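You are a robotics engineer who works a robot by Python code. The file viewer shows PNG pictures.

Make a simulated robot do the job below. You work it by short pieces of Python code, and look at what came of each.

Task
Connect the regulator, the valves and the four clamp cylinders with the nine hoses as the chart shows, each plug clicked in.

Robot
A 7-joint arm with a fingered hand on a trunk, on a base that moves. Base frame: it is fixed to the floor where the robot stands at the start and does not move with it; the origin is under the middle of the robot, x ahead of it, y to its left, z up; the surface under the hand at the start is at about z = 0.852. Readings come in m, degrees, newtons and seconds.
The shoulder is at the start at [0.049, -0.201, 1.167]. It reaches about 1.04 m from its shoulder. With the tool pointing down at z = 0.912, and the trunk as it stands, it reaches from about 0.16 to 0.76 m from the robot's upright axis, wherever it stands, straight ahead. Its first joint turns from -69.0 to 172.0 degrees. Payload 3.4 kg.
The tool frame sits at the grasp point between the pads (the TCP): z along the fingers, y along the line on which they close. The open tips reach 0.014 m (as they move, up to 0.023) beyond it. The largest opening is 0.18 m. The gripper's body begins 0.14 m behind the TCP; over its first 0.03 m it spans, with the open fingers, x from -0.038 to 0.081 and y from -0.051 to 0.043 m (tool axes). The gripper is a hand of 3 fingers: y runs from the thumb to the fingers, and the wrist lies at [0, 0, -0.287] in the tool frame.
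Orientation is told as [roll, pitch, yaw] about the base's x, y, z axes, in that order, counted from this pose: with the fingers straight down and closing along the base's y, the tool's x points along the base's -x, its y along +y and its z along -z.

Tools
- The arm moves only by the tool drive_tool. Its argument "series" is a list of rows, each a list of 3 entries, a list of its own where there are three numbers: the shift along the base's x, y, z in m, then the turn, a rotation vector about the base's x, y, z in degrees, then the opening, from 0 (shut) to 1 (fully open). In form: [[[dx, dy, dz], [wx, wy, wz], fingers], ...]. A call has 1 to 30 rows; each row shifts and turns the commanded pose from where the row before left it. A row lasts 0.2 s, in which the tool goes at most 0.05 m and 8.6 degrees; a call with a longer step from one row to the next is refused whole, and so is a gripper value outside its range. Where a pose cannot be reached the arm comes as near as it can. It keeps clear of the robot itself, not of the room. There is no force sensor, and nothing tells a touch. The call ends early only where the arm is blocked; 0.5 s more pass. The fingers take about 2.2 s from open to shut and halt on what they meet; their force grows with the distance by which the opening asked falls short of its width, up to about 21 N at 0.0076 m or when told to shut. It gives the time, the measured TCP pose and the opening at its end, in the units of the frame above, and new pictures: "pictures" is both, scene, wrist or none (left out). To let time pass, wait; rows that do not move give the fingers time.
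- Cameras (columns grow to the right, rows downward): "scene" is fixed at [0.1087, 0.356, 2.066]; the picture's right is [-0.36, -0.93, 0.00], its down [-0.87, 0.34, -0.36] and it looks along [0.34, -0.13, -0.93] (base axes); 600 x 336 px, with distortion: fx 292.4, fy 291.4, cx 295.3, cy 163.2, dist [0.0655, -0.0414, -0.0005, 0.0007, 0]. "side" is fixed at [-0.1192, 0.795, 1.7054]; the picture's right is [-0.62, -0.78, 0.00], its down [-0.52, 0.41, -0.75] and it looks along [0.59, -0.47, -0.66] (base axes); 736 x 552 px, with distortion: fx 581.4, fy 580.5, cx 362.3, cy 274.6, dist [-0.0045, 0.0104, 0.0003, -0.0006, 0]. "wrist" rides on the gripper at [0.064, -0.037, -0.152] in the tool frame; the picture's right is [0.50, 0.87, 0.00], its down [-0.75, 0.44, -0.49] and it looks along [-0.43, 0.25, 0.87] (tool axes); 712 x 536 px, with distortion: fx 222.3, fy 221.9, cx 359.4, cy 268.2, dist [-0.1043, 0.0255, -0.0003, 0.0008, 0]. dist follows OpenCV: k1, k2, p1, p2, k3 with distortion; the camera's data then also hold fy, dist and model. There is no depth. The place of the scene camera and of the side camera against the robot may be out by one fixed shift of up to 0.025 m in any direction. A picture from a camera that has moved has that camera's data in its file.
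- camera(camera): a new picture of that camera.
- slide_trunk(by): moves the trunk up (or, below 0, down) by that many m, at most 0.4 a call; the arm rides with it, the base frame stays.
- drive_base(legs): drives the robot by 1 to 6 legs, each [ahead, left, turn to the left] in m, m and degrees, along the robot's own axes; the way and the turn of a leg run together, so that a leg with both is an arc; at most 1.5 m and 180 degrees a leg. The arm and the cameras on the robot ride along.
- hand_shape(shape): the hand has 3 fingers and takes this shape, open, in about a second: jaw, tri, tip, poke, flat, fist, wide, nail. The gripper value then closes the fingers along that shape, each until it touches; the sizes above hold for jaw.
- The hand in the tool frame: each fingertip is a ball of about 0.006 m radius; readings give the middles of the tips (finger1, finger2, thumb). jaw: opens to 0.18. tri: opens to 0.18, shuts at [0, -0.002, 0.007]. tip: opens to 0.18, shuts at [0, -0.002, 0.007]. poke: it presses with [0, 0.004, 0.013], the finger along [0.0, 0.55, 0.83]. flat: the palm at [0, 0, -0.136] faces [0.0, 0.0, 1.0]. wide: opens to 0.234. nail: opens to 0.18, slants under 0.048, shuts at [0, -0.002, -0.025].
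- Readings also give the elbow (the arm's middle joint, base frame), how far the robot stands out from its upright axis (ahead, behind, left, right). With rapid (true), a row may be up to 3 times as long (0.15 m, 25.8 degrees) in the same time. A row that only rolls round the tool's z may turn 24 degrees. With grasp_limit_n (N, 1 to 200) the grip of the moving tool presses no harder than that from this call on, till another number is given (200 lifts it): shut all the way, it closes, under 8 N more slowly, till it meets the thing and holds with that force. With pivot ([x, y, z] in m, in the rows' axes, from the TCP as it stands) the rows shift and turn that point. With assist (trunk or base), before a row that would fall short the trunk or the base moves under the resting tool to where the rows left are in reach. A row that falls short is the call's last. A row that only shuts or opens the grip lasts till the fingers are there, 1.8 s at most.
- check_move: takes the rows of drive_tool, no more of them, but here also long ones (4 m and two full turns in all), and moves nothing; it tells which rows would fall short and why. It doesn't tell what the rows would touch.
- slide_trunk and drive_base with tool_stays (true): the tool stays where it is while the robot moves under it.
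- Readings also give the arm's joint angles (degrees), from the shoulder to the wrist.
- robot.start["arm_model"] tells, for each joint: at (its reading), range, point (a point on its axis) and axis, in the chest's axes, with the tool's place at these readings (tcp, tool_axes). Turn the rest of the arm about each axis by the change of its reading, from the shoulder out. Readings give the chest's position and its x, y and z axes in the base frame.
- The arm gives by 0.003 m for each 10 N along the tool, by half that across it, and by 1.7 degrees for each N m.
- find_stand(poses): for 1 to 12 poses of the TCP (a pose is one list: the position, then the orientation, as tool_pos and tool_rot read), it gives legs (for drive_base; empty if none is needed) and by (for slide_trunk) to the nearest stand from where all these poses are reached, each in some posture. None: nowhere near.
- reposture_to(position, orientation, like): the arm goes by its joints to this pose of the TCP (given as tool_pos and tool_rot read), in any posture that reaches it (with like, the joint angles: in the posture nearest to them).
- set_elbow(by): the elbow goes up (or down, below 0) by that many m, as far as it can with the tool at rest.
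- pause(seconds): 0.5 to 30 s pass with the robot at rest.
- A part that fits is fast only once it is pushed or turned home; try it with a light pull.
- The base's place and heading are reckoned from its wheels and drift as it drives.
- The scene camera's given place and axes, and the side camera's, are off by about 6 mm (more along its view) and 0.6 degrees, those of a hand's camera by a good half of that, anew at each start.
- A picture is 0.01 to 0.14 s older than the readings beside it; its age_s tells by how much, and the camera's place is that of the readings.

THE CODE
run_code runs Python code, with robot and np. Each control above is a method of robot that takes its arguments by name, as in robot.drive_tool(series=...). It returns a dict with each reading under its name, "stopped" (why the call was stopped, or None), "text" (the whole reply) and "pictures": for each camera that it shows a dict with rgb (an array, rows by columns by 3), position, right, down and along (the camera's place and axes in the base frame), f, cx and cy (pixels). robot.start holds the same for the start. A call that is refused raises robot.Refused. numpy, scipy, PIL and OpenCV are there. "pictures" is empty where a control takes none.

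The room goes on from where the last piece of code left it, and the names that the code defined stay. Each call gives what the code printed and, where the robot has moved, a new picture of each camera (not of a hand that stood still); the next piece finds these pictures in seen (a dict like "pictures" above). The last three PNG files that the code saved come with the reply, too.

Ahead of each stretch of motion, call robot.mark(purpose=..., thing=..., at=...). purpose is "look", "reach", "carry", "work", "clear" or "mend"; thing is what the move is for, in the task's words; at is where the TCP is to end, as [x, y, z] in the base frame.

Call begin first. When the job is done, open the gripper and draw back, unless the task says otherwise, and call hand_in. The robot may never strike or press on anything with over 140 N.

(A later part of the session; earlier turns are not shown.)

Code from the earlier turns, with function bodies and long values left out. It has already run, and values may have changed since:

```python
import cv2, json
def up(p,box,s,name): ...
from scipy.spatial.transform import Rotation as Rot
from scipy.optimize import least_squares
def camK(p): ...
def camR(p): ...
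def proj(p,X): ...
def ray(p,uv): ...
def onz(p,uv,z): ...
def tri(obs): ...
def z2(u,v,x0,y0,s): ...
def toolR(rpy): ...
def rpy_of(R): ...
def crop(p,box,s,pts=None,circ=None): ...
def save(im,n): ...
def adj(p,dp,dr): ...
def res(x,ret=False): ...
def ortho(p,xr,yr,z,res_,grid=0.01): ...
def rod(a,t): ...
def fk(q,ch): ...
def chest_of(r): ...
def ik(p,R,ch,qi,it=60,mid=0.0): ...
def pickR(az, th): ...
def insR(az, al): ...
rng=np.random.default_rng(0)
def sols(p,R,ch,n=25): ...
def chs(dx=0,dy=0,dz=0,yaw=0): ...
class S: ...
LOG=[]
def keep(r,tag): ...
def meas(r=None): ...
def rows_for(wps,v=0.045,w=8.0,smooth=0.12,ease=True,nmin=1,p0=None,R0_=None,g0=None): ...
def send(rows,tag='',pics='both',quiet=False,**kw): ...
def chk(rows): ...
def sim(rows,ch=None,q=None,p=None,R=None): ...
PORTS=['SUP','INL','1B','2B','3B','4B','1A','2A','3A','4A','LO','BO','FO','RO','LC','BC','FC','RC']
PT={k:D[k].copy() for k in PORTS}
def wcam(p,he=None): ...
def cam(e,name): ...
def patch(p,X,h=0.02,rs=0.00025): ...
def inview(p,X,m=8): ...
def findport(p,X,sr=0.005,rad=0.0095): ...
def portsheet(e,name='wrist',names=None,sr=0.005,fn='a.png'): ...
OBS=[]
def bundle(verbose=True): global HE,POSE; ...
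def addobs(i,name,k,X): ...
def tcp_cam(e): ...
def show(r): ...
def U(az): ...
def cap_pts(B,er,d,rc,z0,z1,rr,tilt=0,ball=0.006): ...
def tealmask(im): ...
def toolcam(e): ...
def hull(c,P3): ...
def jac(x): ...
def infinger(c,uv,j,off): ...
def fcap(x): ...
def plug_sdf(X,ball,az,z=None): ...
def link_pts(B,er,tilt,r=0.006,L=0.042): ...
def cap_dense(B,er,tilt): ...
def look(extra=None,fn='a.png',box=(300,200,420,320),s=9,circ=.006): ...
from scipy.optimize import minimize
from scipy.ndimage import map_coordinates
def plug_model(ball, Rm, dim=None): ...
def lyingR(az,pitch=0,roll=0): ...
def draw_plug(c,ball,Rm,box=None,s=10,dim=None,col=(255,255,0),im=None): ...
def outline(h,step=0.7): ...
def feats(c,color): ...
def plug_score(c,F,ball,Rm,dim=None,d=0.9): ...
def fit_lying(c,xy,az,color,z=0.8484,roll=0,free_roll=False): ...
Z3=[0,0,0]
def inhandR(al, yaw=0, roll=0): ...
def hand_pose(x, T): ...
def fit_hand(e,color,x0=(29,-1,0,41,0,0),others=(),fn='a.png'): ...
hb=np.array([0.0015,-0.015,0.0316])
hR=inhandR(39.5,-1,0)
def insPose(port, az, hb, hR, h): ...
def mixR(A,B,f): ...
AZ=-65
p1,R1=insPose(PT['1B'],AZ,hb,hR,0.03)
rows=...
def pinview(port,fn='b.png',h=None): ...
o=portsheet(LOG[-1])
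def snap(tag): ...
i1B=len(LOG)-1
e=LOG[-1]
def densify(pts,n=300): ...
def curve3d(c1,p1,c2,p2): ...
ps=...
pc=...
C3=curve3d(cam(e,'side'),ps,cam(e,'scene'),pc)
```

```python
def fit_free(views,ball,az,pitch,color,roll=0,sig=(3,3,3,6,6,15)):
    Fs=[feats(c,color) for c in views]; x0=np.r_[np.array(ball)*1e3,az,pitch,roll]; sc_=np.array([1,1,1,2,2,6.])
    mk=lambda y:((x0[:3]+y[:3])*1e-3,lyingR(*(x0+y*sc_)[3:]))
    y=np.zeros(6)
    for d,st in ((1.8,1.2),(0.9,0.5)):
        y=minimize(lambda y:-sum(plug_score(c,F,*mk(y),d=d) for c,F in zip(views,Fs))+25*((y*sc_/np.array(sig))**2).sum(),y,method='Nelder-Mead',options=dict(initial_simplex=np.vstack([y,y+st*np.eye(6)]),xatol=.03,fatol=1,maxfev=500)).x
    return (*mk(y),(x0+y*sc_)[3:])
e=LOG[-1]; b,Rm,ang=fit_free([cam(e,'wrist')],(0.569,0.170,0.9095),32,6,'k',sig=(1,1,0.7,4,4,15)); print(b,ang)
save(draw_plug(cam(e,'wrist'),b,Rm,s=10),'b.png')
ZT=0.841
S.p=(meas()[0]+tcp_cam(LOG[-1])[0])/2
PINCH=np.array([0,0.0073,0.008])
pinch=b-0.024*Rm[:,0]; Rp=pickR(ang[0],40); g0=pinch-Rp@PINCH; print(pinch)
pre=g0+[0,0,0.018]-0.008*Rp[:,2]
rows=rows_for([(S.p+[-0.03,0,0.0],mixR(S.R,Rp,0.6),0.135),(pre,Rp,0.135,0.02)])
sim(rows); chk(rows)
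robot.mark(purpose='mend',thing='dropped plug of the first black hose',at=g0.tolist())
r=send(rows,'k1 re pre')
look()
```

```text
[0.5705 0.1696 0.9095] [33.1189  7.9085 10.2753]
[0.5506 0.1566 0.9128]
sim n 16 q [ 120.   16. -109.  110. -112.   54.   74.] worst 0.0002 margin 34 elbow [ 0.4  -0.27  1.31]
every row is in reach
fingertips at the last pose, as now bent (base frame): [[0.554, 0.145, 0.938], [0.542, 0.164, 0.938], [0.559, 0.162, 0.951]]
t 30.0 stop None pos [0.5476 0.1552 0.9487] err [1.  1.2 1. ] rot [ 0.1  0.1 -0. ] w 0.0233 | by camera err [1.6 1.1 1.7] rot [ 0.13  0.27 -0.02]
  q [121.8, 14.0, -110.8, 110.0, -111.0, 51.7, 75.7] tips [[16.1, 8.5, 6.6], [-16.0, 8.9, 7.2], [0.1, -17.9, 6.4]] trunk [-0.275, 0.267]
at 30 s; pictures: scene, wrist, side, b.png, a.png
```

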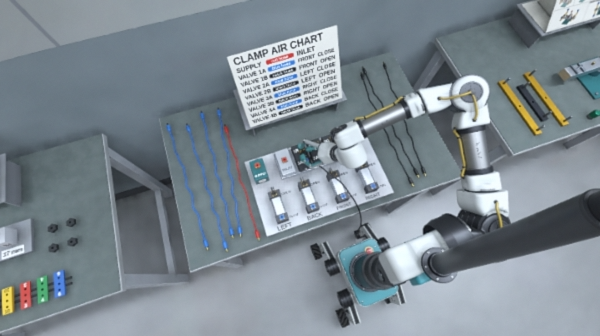

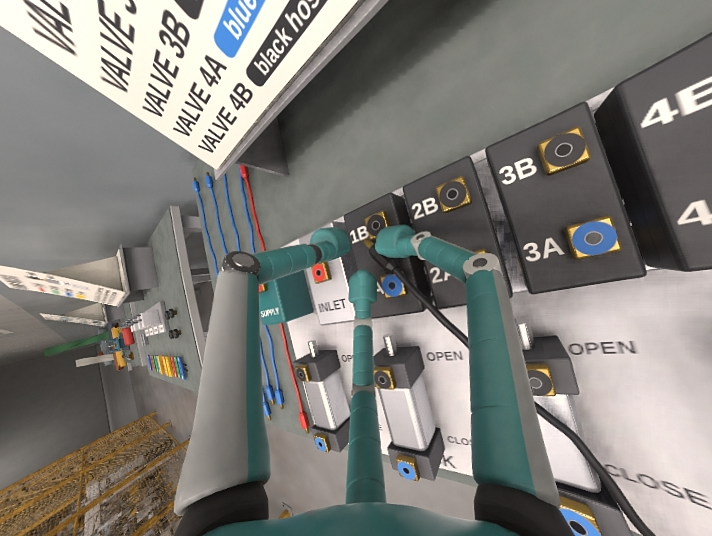

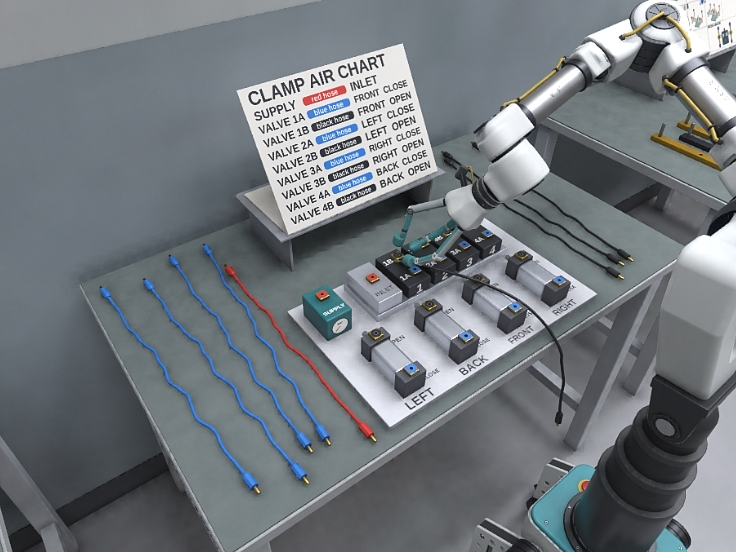

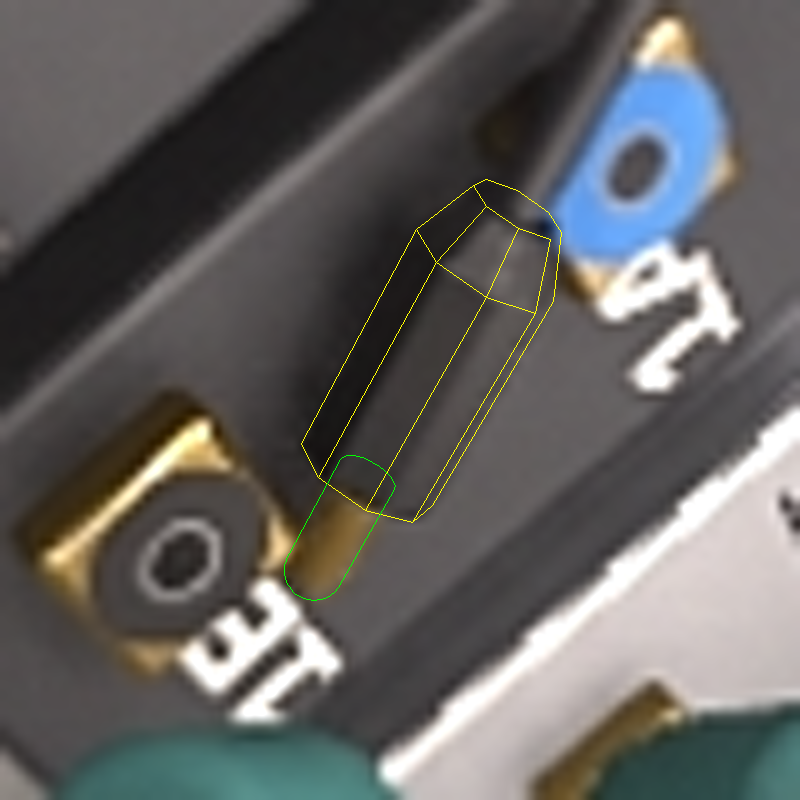

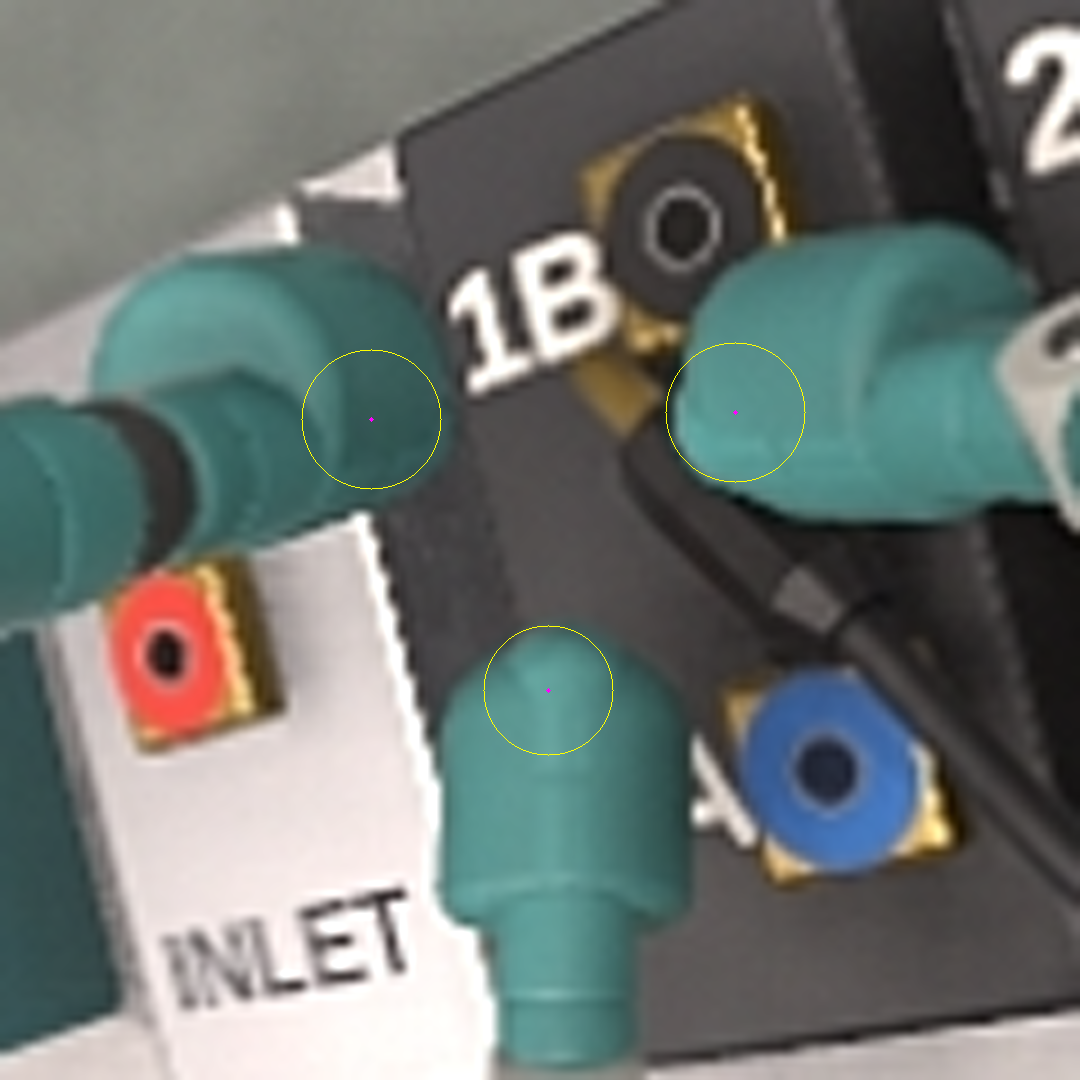

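```python
def locate(i=-1,add=True,skip=(),fn=None,thr=0.72,sr=0.004):
    i=i%len(LOG); e=LOG[i]; c=cam(e,'wrist')
    names=[k for k in PORTS if k not in skip and k not in USED and np.linalg.norm(PT[k]-c['position'])<0.42]
    o=portsheet(e,names=names,sr=sr,fn=fn)
    o={k:v for k,v in o.items() if v[1]>thr and np.abs(v[2]).max()<sr*0.95 and inview(c,PT[k],22)}
    if len(o)<2: e['cam']=c; e['tcp']=tcp_cam(e); print('  located: too few ports'); return e['tcp']
    for rep in range(2):
        ks=list(o); uv=np.array([o[k][0] for k in ks]); X=np.array([PT[k] for k in ks])
        f=lambda x:np.r_[((proj(adj(c,x[:3],x[3:]),X)-uv)/0.3).ravel(),x[:3]/0.001,x[3:]/0.002]
        s_=least_squares(f,np.zeros(6),loss='cauchy',f_scale=2,x_scale=0.001); rs=np.abs(s_.fun[:-6].reshape(-1,2)).max(1)*0.3
        o={k:o[k] for k,v in zip(ks,rs) if v<1.0}
        if len(o)<2: e['cam']=c; e['tcp']=tcp_cam(e); print('  located: ports disagree'); return e['tcp']
    x=s_.x; e['cam']=adj(c,x[:3],x[3:]); p,R=tcp_cam(e); dR=Rot.from_rotvec(x[3:]).as_matrix()
    e['tcp']=(c['position']+x[:3]+dR@(p-c['position']),dR@R)
    if add and not any(ob[0]==i and ob[1]=='wrist' for ob in OBS):
        for k in o: OBS.append((i,'wrist',k,o[k][0],0.25))
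    print('  located with',list(o),'res',rs.max().round(2),'tcp-S.p',((e['tcp'][0]-S.p)*1e3).round(1),'rot',np.degrees(Rot.from_matrix(e['tcp'][1]@S.R.T).as_rotvec()).round(2))
    return e['tcp']
USED=set()
locate(fn='c.png'); bundle(); locate(); locate(i1B)
b,Rm,ang=fit_free([LOG[-1]['cam'],LOG[i1B]['cam']],(0.5705,0.1696,0.9095),33,7,'k',sig=(2,2,2,4,4,20)); print(b,ang)
save(np.hstack([draw_plug(LOG[i]['cam'],b,Rm,s=10) for i in (-1,i1B)]),'b.png')
```

```text
located with ['INL', '2B', '3B', '3A', 'BO', 'LC', 'BC'] res 0.24 tcp-S.p [1.9 2.3 2.1] rot [ 0.15  0.26 -0.03]
cost 22.6 n 333 HE mm/mrad [-1.6 -3.8  0.5  4.2 -0.3 -1.1] sd [0.6 0.5 1.1 1.2 1.3 1.6]
 pose 0 [-0.4 -0.3 -0.2  0.1  1.   0.1]
 pose 1 [-0.2  0.3 -0.6 -0.6 -0.3  0.5]
 pose 2 [ 0.3 -0.1  0.2 -0.3 -0.3  0.1]
 pose 11 [ 0.2 -0.2  0.5  0.5  0.3 -0.9]
 pose 13 [ 0.1  0.3  0.1  0.2  0.1 -0. ]
{'4B': [0.5719, -0.0547, 0.9103], '1A': [0.523, 0.1577, 0.9102], 'LO': [0.4376, 0.3314, 0.9063], 'RC': [0.3202, -0.0546, 0.9063], 'c_nr': [0.2728, -0.1421, 0.8508], 'k1n': [0.3062, -0.1711, 0.8472]} sd 4B [0.7 0.8 1.2]
  located with ['INL', '2B', '3B', '3A', 'BO', 'LC', 'BC'] res 0.07 tcp-S.p [1.7 1.5 1.8] rot [ 0.13  0.27 -0.02]
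  located with ['1B', '2B', '3B', '2A', 'BO', 'BC'] res 0.11 tcp-S.p [38.8 -7.3 31.2] rot [ 25.86  84.32 -80.18]
[0.5708 0.1711 0.9085] [31.7199  6.2247 11.6289]
at 30 s; pictures: c.png, b.png
```

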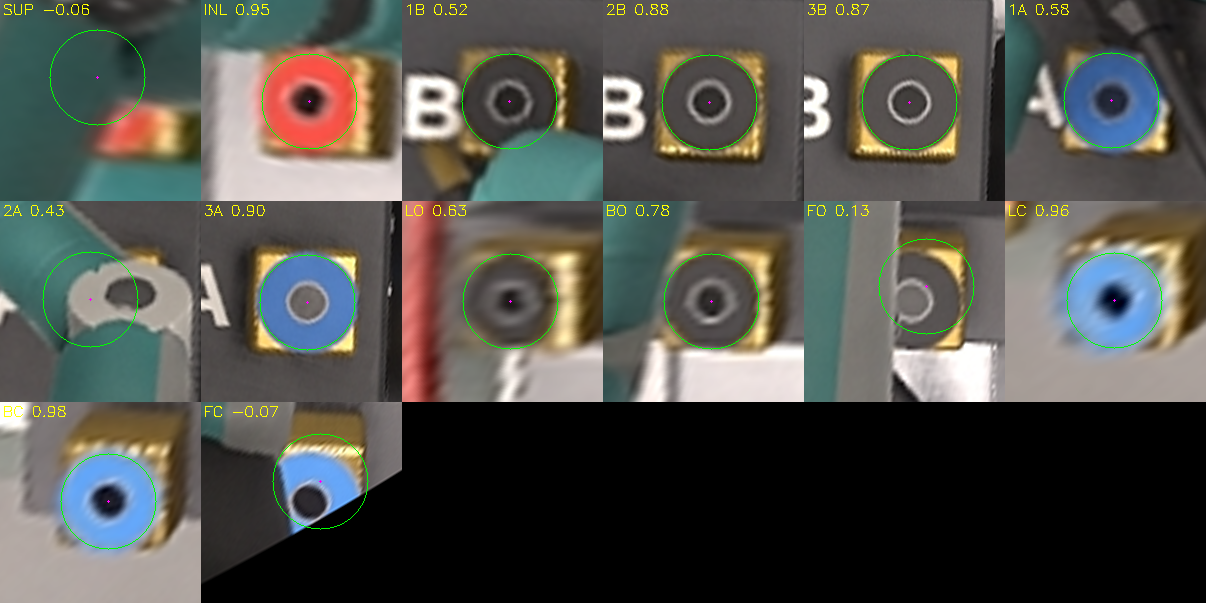

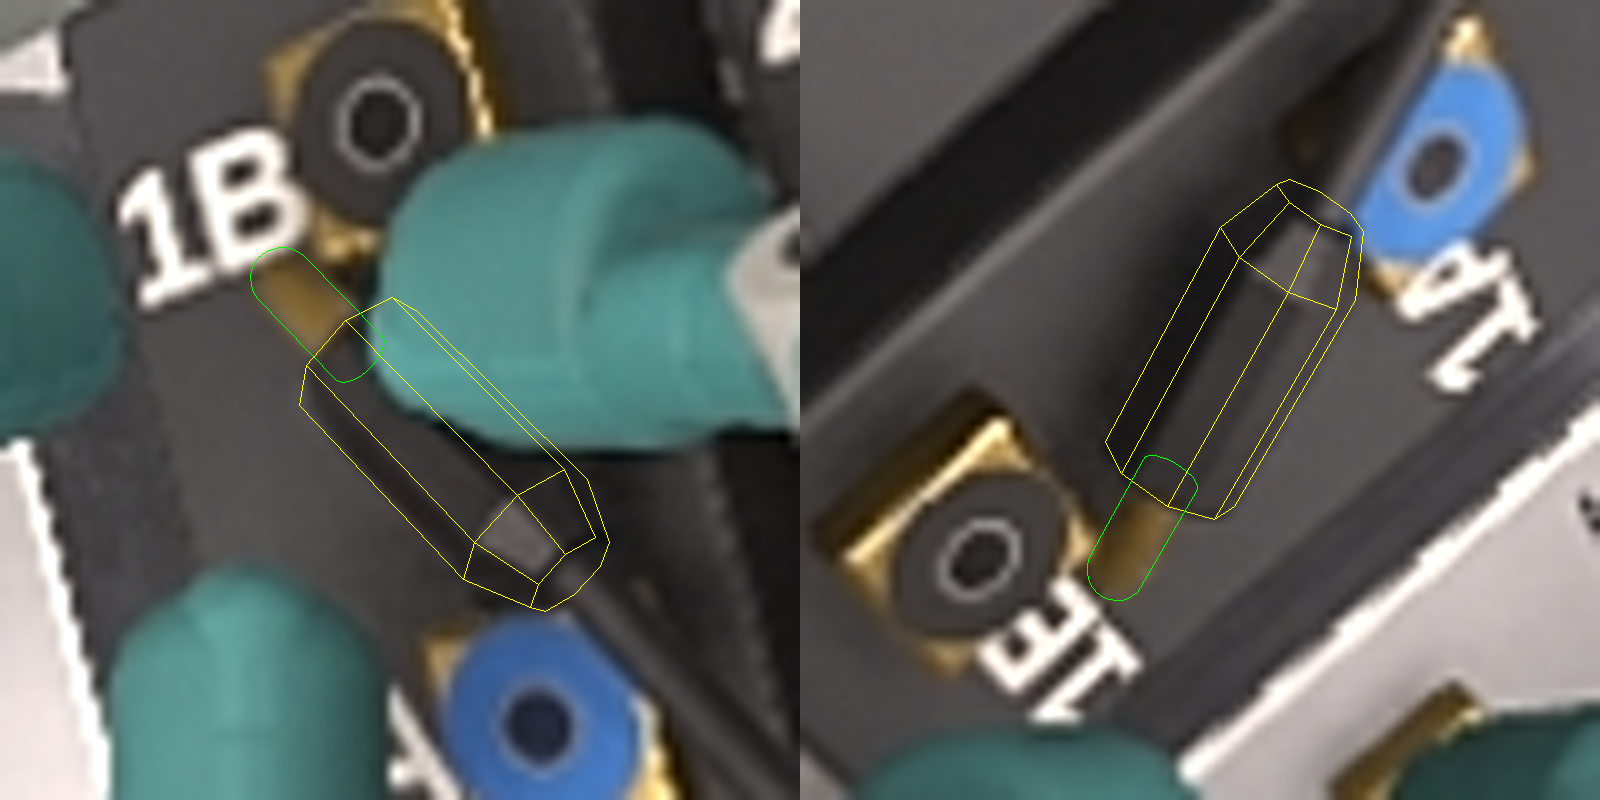

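```python
def anchor():
    p,R=LOG[-1].get('tcp') or tcp_cam(LOG[-1]); pm,_=meas(); S.p=p if 'tcp' in LOG[-1] else (p+pm)/2
anchor()
pinch=b-0.023*Rm[:,0]; Rp=pickR(ang[0],41); g0=pinch-Rp@PINCH+[0,0,-0.0003]; print(pinch)
rows=rows_for([(g0+[0,0,0.008],Rp,0.135,0.012),(g0,Rp,0.135,0.004)],smooth=0,ease=False)+[[Z3,Z3,0.135],[Z3,Z3,0.135],[Z3,Z3,0.11],[Z3,Z3,0.078]]
r=send(rows,'k1 re pinch'); locate(); print(look())
```

```text
[0.5514 0.1591 0.911 ]
t 33.4 stop None pos [0.5493 0.1583 0.9207] err [-2.3 -0.9 -0.8] rot [-0.1  0.   0.4] w 0.0178 | by camera err [-0.2 -1.3 -0.9] rot [0.01 0.1  0.33]
  q [119.1, 12.0, -112.1, 110.2, -117.3, 52.5, 81.4] tips [[10.4, 4.0, 6.5], [-11.0, 3.6, 5.2], [-0.1, -7.7, 3.5]] trunk [-0.275, 0.267]
  located with ['2B', '3B', '3A', 'FO', 'LC'] res 0.36 tcp-S.p [-0.7 -0.4 -1.4] rot [-0.04  0.09  0.31]
[[0.558  0.1497 0.913 ]
 [0.5462 0.1676 0.9143]
 [0.5582 0.1623 0.923 ]]
at 33 s; pictures: scene, wrist, side, a.png
```

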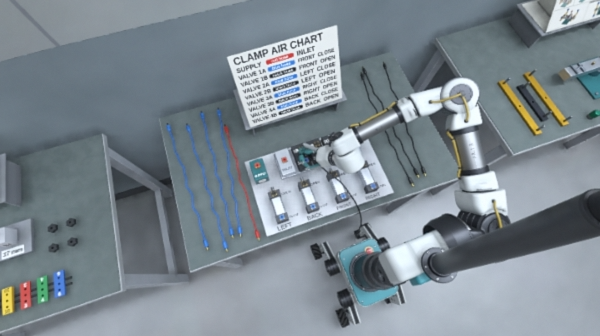

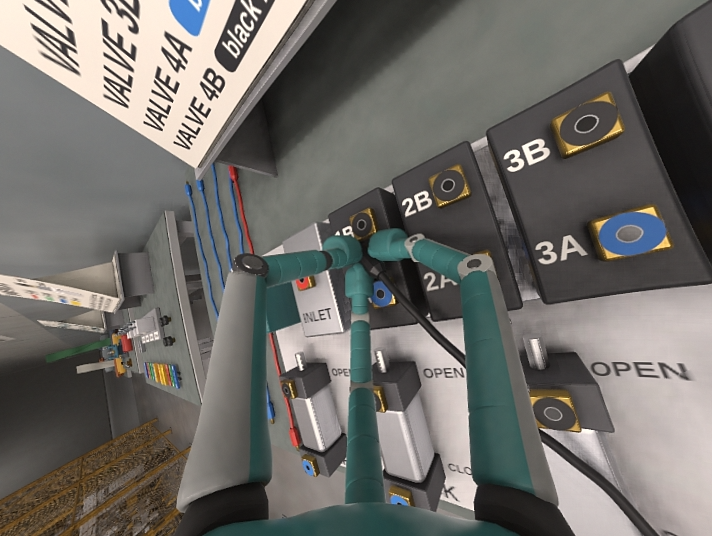

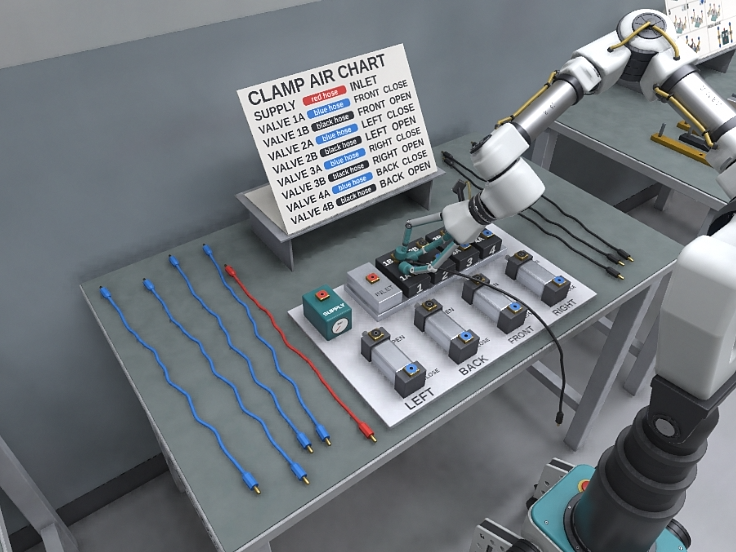

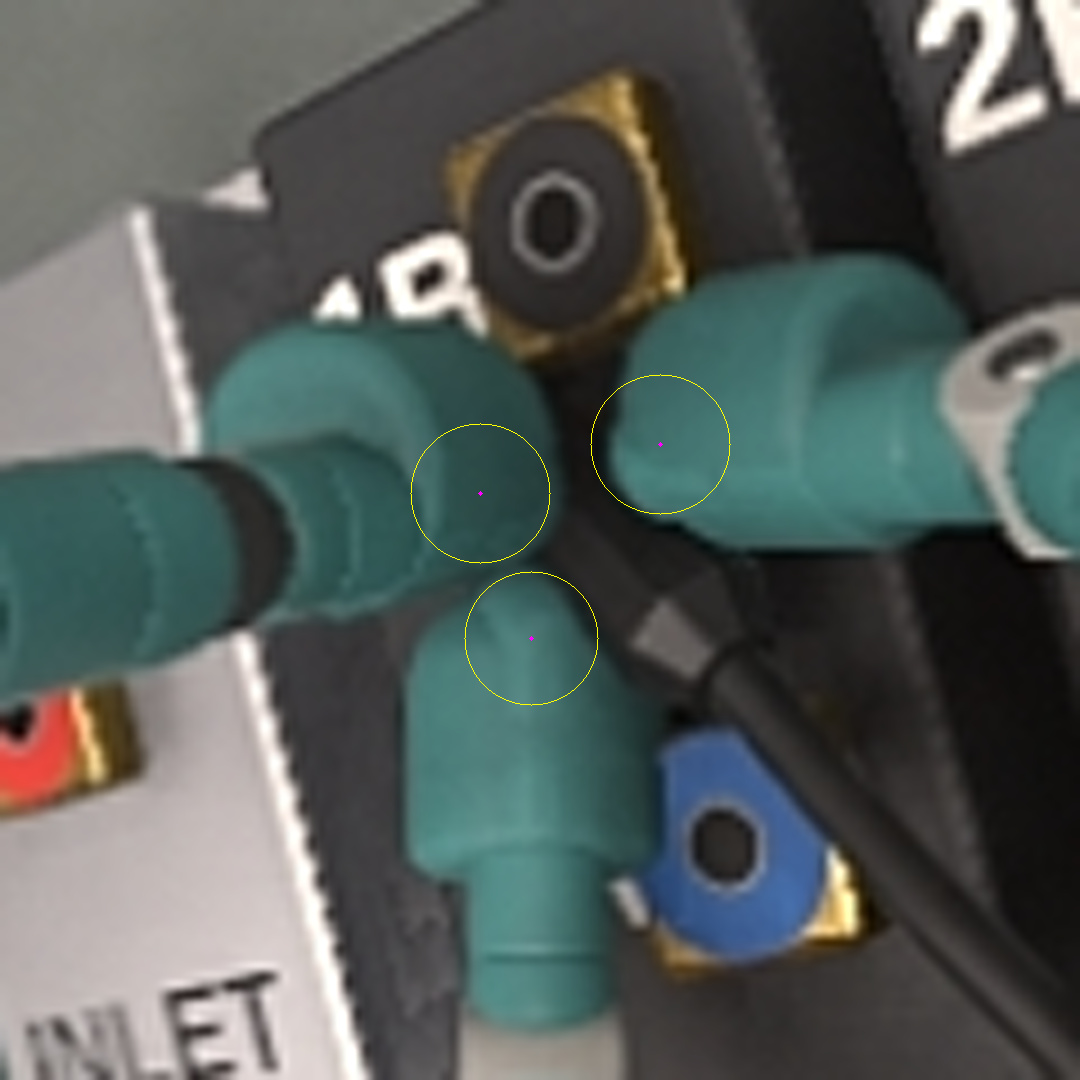

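```python
anchor()
tgt=np.array([0.645,0.2,0.9225])
robot.mark(purpose='mend',thing='first black hose, back onto the table',at=tgt.tolist())
rows=rows_for([(S.p+[0.002,0.002,0.014],S.R,None,0.007),(np.array([0.61,0.188,0.933]),S.R,None,0.02),(tgt,S.R,None,0.015)])
r=send(rows,'k1 drawn'); locate(); look(fn='a.png')
if r['gripper_width']>0.0155:
    r=send([[Z3,Z3,0.0]],'k1 squeeze'); look(fn='b.png')
```

```text
t 35.8 stop None pos [0.6447 0.2005 0.9233] err [-0.3  0.5  0.8] rot [ 0.1 -0.4  0.3] w 0.0173 | by camera err [ 0.2 -0.5  0.2] rot [ 0.1  -0.35  0.29]
  q [114.2, 7.2, -112.2, 89.5, -109.4, 46.2, 64.6] tips [[10.4, 4.0, 6.5], [-10.2, 3.3, 4.9], [-0.1, -7.7, 3.5]] trunk [-0.275, 0.267]
  located with ['SUP', '1B', '2B', '2A', 'LO'] res 0.43 tcp-S.p [0.2 0.4 0.1] rot [ 0.1  -0.33  0.28]
t 39.3 stop None pos [0.6447 0.2005 0.9233] err [-0.3  0.5  0.8] rot [ 0.1 -0.4  0.3] w 0.0171 | by camera err [ 0.1 -0.5  0.2] rot [ 0.12 -0.37  0.28]
  q [114.3, 7.2, -112.2, 89.6, -109.5, 46.2, 64.7] tips [[10.3, 5.8, 4.4], [-8.8, 2.8, 5.5], [0.2, -5.1, 3.4]] trunk [-0.275, 0.267]
at 40 s; pictures: scene, wrist, side, a.png, b.png
```

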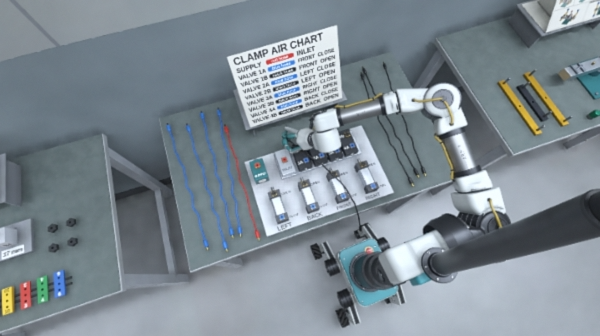

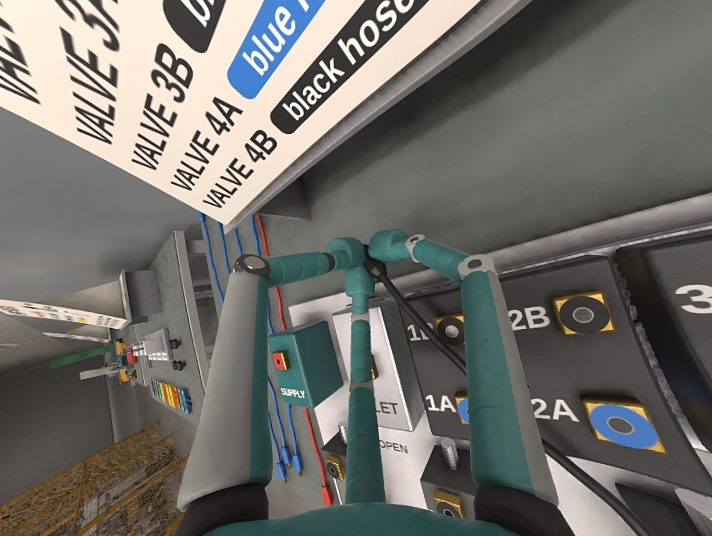

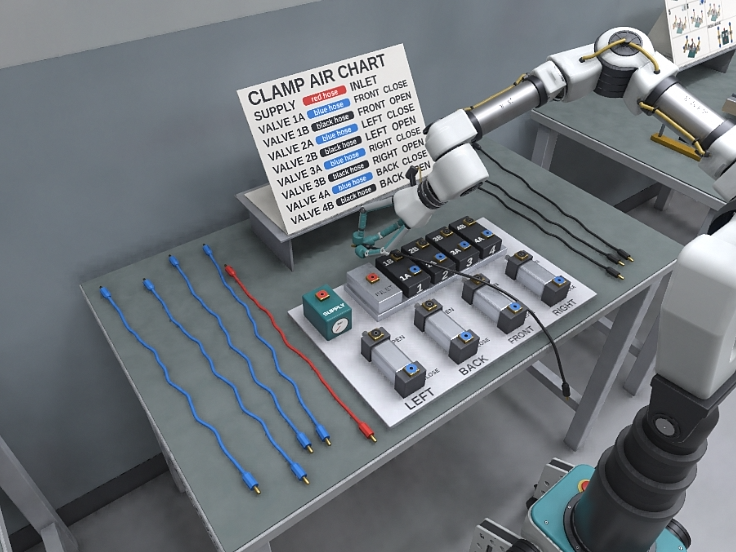

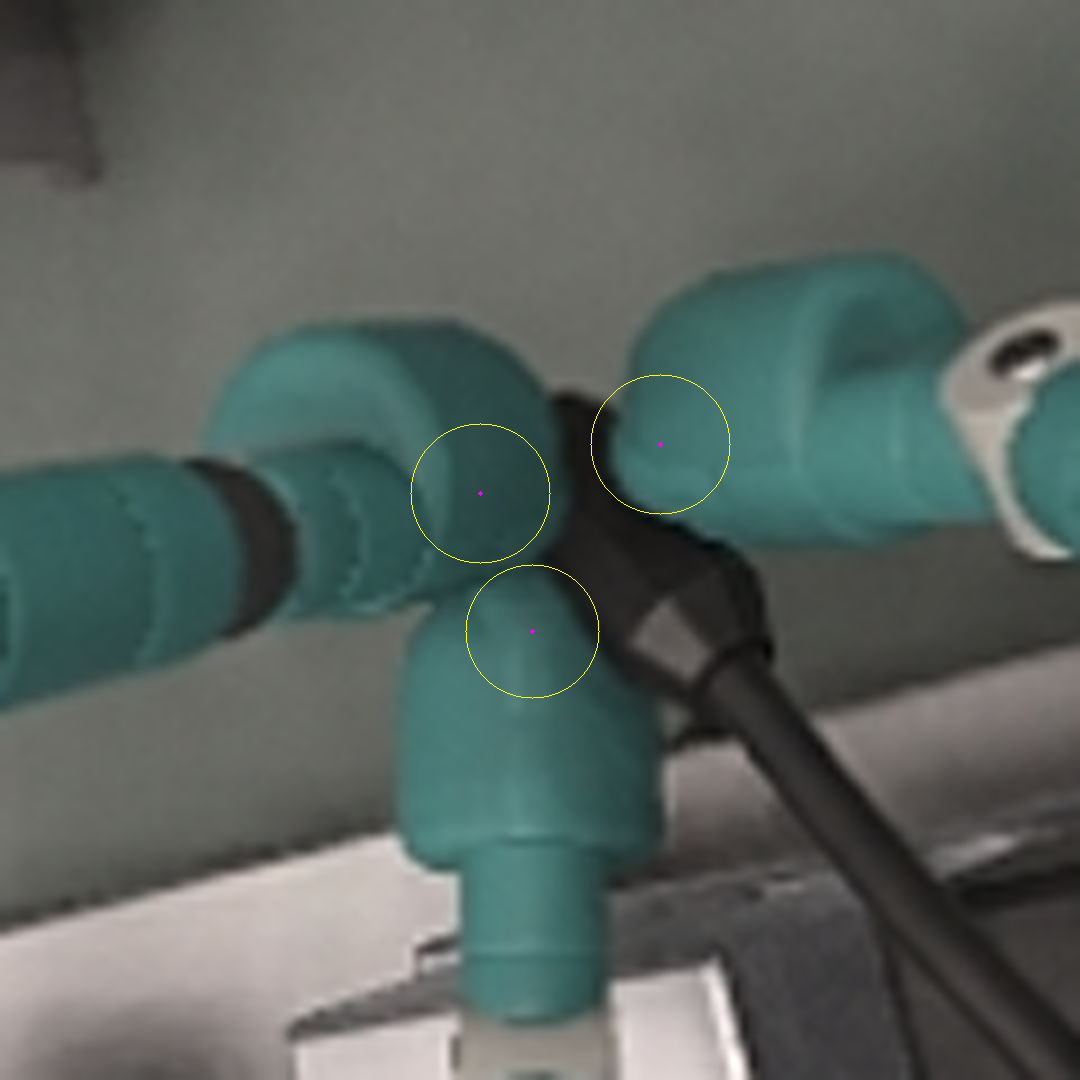

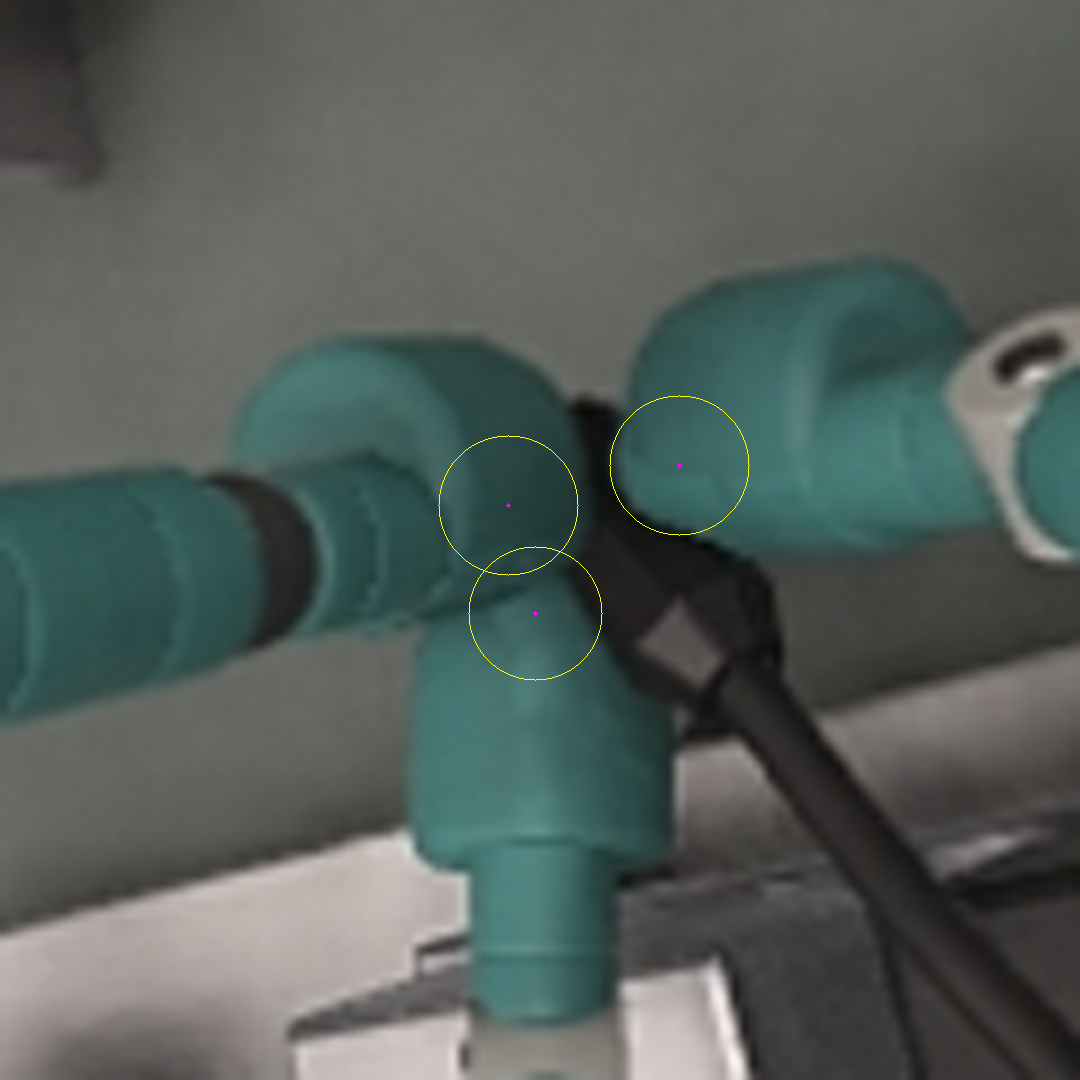

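```python
def plug_score(c,F,ball,Rm,dim=None,d=0.9,inner=0.6):
    V,Pn=plug_model(ball,Rm,dim); hb=hull(c,V); hp=hull(c,Pn); tot=0
    sm=lambda A,q:map_coordinates(A,[q[:,1],q[:,0]],order=1,mode='nearest')
    q,n,w=outline(hb); ok=1-sm(F[2],q-1.5*n); tot+=(w*ok*np.clip(sm(F[0],q-d*n)-sm(F[0],q+d*n),-10,80)*(1-0.5*sm(F[2],q+d*n))).sum()
    q,n,w=outline(hp); ok=np.array([cv2.pointPolygonTest(hb,(float(a),float(b)),True)<-1 for a,b in q]); tot+=(w*ok*np.clip(sm(F[1],q-d*n)-sm(F[1],q+d*n),-10,80)).sum()
    if inner:
        uv=proj(c,V); ctr=V[:8].mean(0); A=[];B=[]
        for i in range(8):
            j=(i+1)%8; view=c['position']-V[i]; view/=np.linalg.norm(view); ni=(V[i]-ctr)/np.linalg.norm(V[i]-ctr); nf=(V[i]+V[j])/2-ctr; nf/=np.linalg.norm(nf)
            if ni@view>0.35: A+=[uv[i]];B+=[uv[8+i]]
            if (ni*0.93-0.37*Rm[:,0])@view>0.35: A+=[uv[8+i]];B+=[uv[16+i]]
            if nf@view>0.1: A+=[uv[8+i]];B+=[uv[8+j]]
            if (nf*0.93-0.37*Rm[:,0])@view>0.1 and Rm[:,0]@view<0: A+=[uv[16+i]];B+=[uv[16+j]]
        if A:
            A=np.array(A);B=np.array(B); L=np.linalg.norm(B-A,axis=1); nn=np.c_[(B-A)[:,1],-(B-A)[:,0]]/L[:,None]; t=np.linspace(.1,.9,6)
            q=(A[:,None]+t[None,:,None]*(B-A)[:,None]).reshape(-1,2); nn=np.repeat(nn,6,0); w=np.repeat(L/6,6)
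            tot+=inner*(w*(1-sm(F[2],q))*np.clip(np.abs(sm(F[3],q-d*nn)-sm(F[3],q+d*nn)),0,60)).sum()
    return tot
_f=feats
def feats(c,color):
    a,b_,t=_f(c,color); return a,b_,t,np.log(c['rgb'].astype(np.float32).sum(2)+30)*(150 if color=='k' else 300)
def fit_hand(e,color,x0=(29,-1,0,41,0,0),fn='a.png',n=4,sig_h=3.0,draw=True):
    c=toolcam(e); T=np.array(e['r']['fingertips']); F=feats(c,color); sc_=np.array([1,1,1,2,2,6.])
    def cost(y,d):
        x=y*sc_; b,Rm=hand_pose(x,T); th=(T[2]-b)@Rm[:,2]*1e3
        return -plug_score(c,F,b,Rm,d=d)+25*((x[2]/0.6)**2+(x[4]/4)**2+(x[5]/25)**2+((x[1]-x0[1])/sig_h)**2)
    outs=[]
    for k in range(n):
        y=np.array(x0,float)/sc_+(rng.normal(size=6)*[.7,.7,.3,1,.5,2] if k else 0)
        for d,st in ((1.6,1.5),(0.9,0.5)):
            o=minimize(cost,y,args=(d,),method='Nelder-Mead',options=dict(initial_simplex=np.vstack([y,y+st*np.eye(6)]),xatol=.03,fatol=1,maxfev=400)); y=o.x
        outs.append((o.fun,y*sc_))
    outs.sort(key=lambda a:a[0])
    for f_,x in outs[:2]:
        b,Rm=hand_pose(x,T); print('  fit',round(f_),x.round(1),'ball',(b*1e3).round(1),'tips in plug axes',(((T-b)@Rm)*1e3).round(1).tolist())
    b,Rm=hand_pose(outs[0][1],T); bx=(325,218,405,298)
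    if draw: save(np.hstack([draw_plug(c,b,Rm,bx,9),crop(c,bx,9)]),fn)
    return b,Rm
_=fit_hand(LOG[-2],'k',(23,-2,0,42,0,0),'a.png',n=6); _=fit_hand(LOG[-1],'k',(23,-2,0,42,0,0),'b.png',n=6); _=fit_hand(LOG[10],'k',(31,-2,0,40,0,0),'c.png',n=6)
```

```text
fit -4231 [24.7 -3.3 -0.4 37.4 -1.2  1.8] ball [ 0.9 -8.8 27.3] tips in plug axes [[-24.1, -10.0, 2.8], [-25.4, 10.7, 3.7], [-19.6, 1.0, 13.6]]
  fit -4230 [25.2 -3.9 -0.1 37.5 -1.5  1.7] ball [ 0.7 -8.6 28.1] tips in plug axes [[-24.5, -10.2, 3.5], [-25.9, 10.4, 4.4], [-20.0, 0.7, 14.2]]
  fit -3709 [25.  -4.5  0.2 35.5 -1.4  0.4] ball [ 1.1 -6.5 27.9] tips in plug axes [[-26.0, -9.8, 3.7], [-23.9, 9.4, 5.4], [-20.8, 0.5, 13.1]]
  fit -3664 [23.9 -2.9 -0.6 35.5 -1.8  1.3] ball [ 2.  -7.2 26.1] tips in plug axes [[-24.9, -9.0, 2.2], [-22.9, 10.2, 3.6], [-19.7, 1.5, 11.4]]
  fit -3659 [33.  -3.2 -0.5 38.8 -1.8  9.5] ball [  1.4 -14.6  33.6] tips in plug axes [[-32.7, -10.5, 4.5], [-33.3, 11.5, 1.9], [-28.0, 3.0, 13.3]]
  fit -3654 [33.2 -3.5 -0.4 39.3 -2.1  9.1] ball [  1.4 -14.7  33.8] tips in plug axes [[-32.8, -10.6, 4.7], [-33.6, 11.4, 2.2], [-28.1, 2.9, 13.6]]
at 40 s; pictures: a.png, b.png, c.png
```

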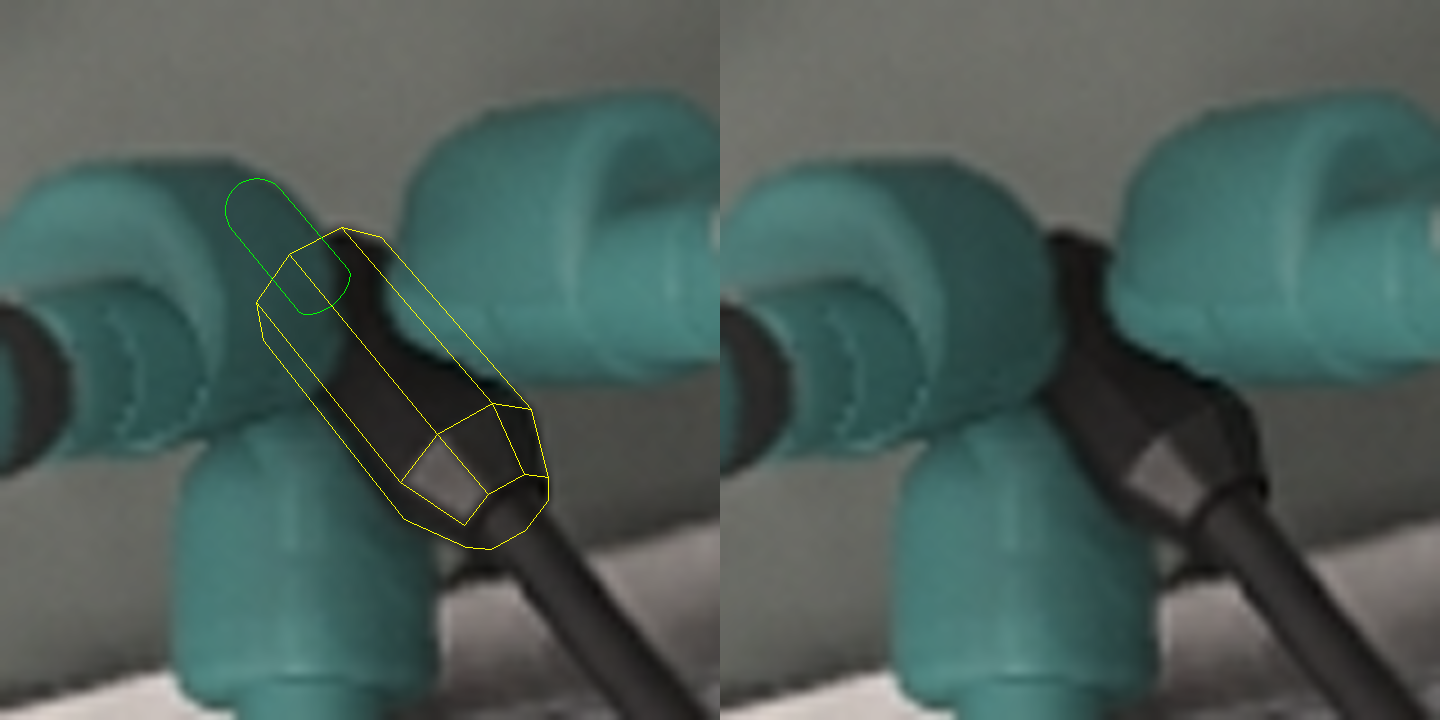

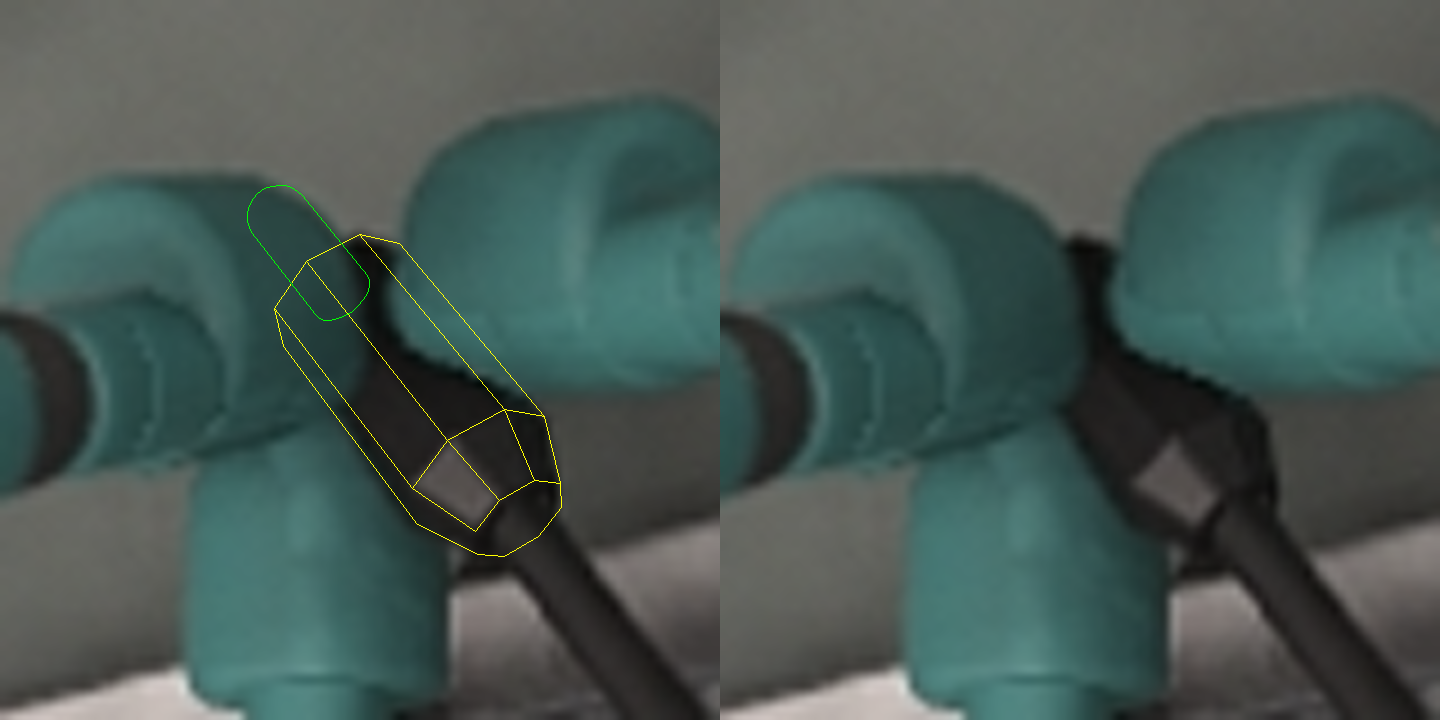

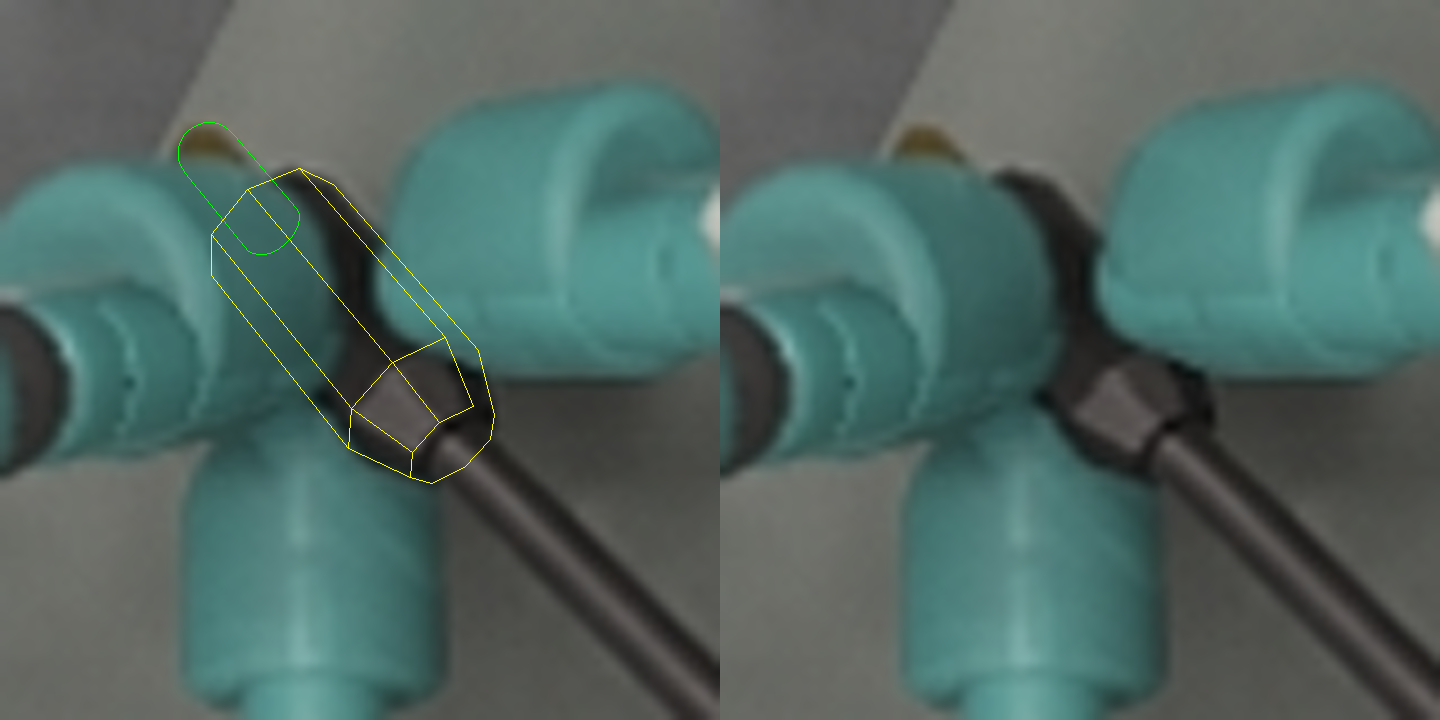

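```python
anchor()
Rn=pickR(29,50); pv=S.p+S.R@PINCH
pn=pv+[-0.006,-0.003,-0.014]-Rn@PINCH
robot.mark(purpose='mend',thing='dropped plug of the first black hose',at=pn.tolist())
rows=[[[0,0,-0.006],Z3,0.0],[Z3,Z3,0.17]]+rows_for([(pn,Rn,0.17,0.005)],p0=S.p+[0,0,-0.006],g0=0.17,nmin=2)
r=send(rows,'k1 overhang'); locate(); look()
save(crop(LOG[-1]['pics']['side'],(335,215,415,285),12),'b.png')
```

```text
t 42.3 stop None pos [0.6384 0.1959 0.9126] err [ 1.  -0.3  3.7] rot [ 0.1 -0.  -0. ] w 0.0312 | by camera err [ 1.8 -1.6  3.6] rot [0.29 0.07 0.04]
  q [113.3, 7.2, -113.0, 98.5, -130.1, 49.8, 86.6] tips [[18.4, 10.1, 6.4], [-17.3, 6.0, 6.3], [0.3, -21.5, 6.8]] trunk [-0.275, 0.267]
  located: too few ports
at 42 s; pictures: scene, wrist, side, a.png, b.png
```

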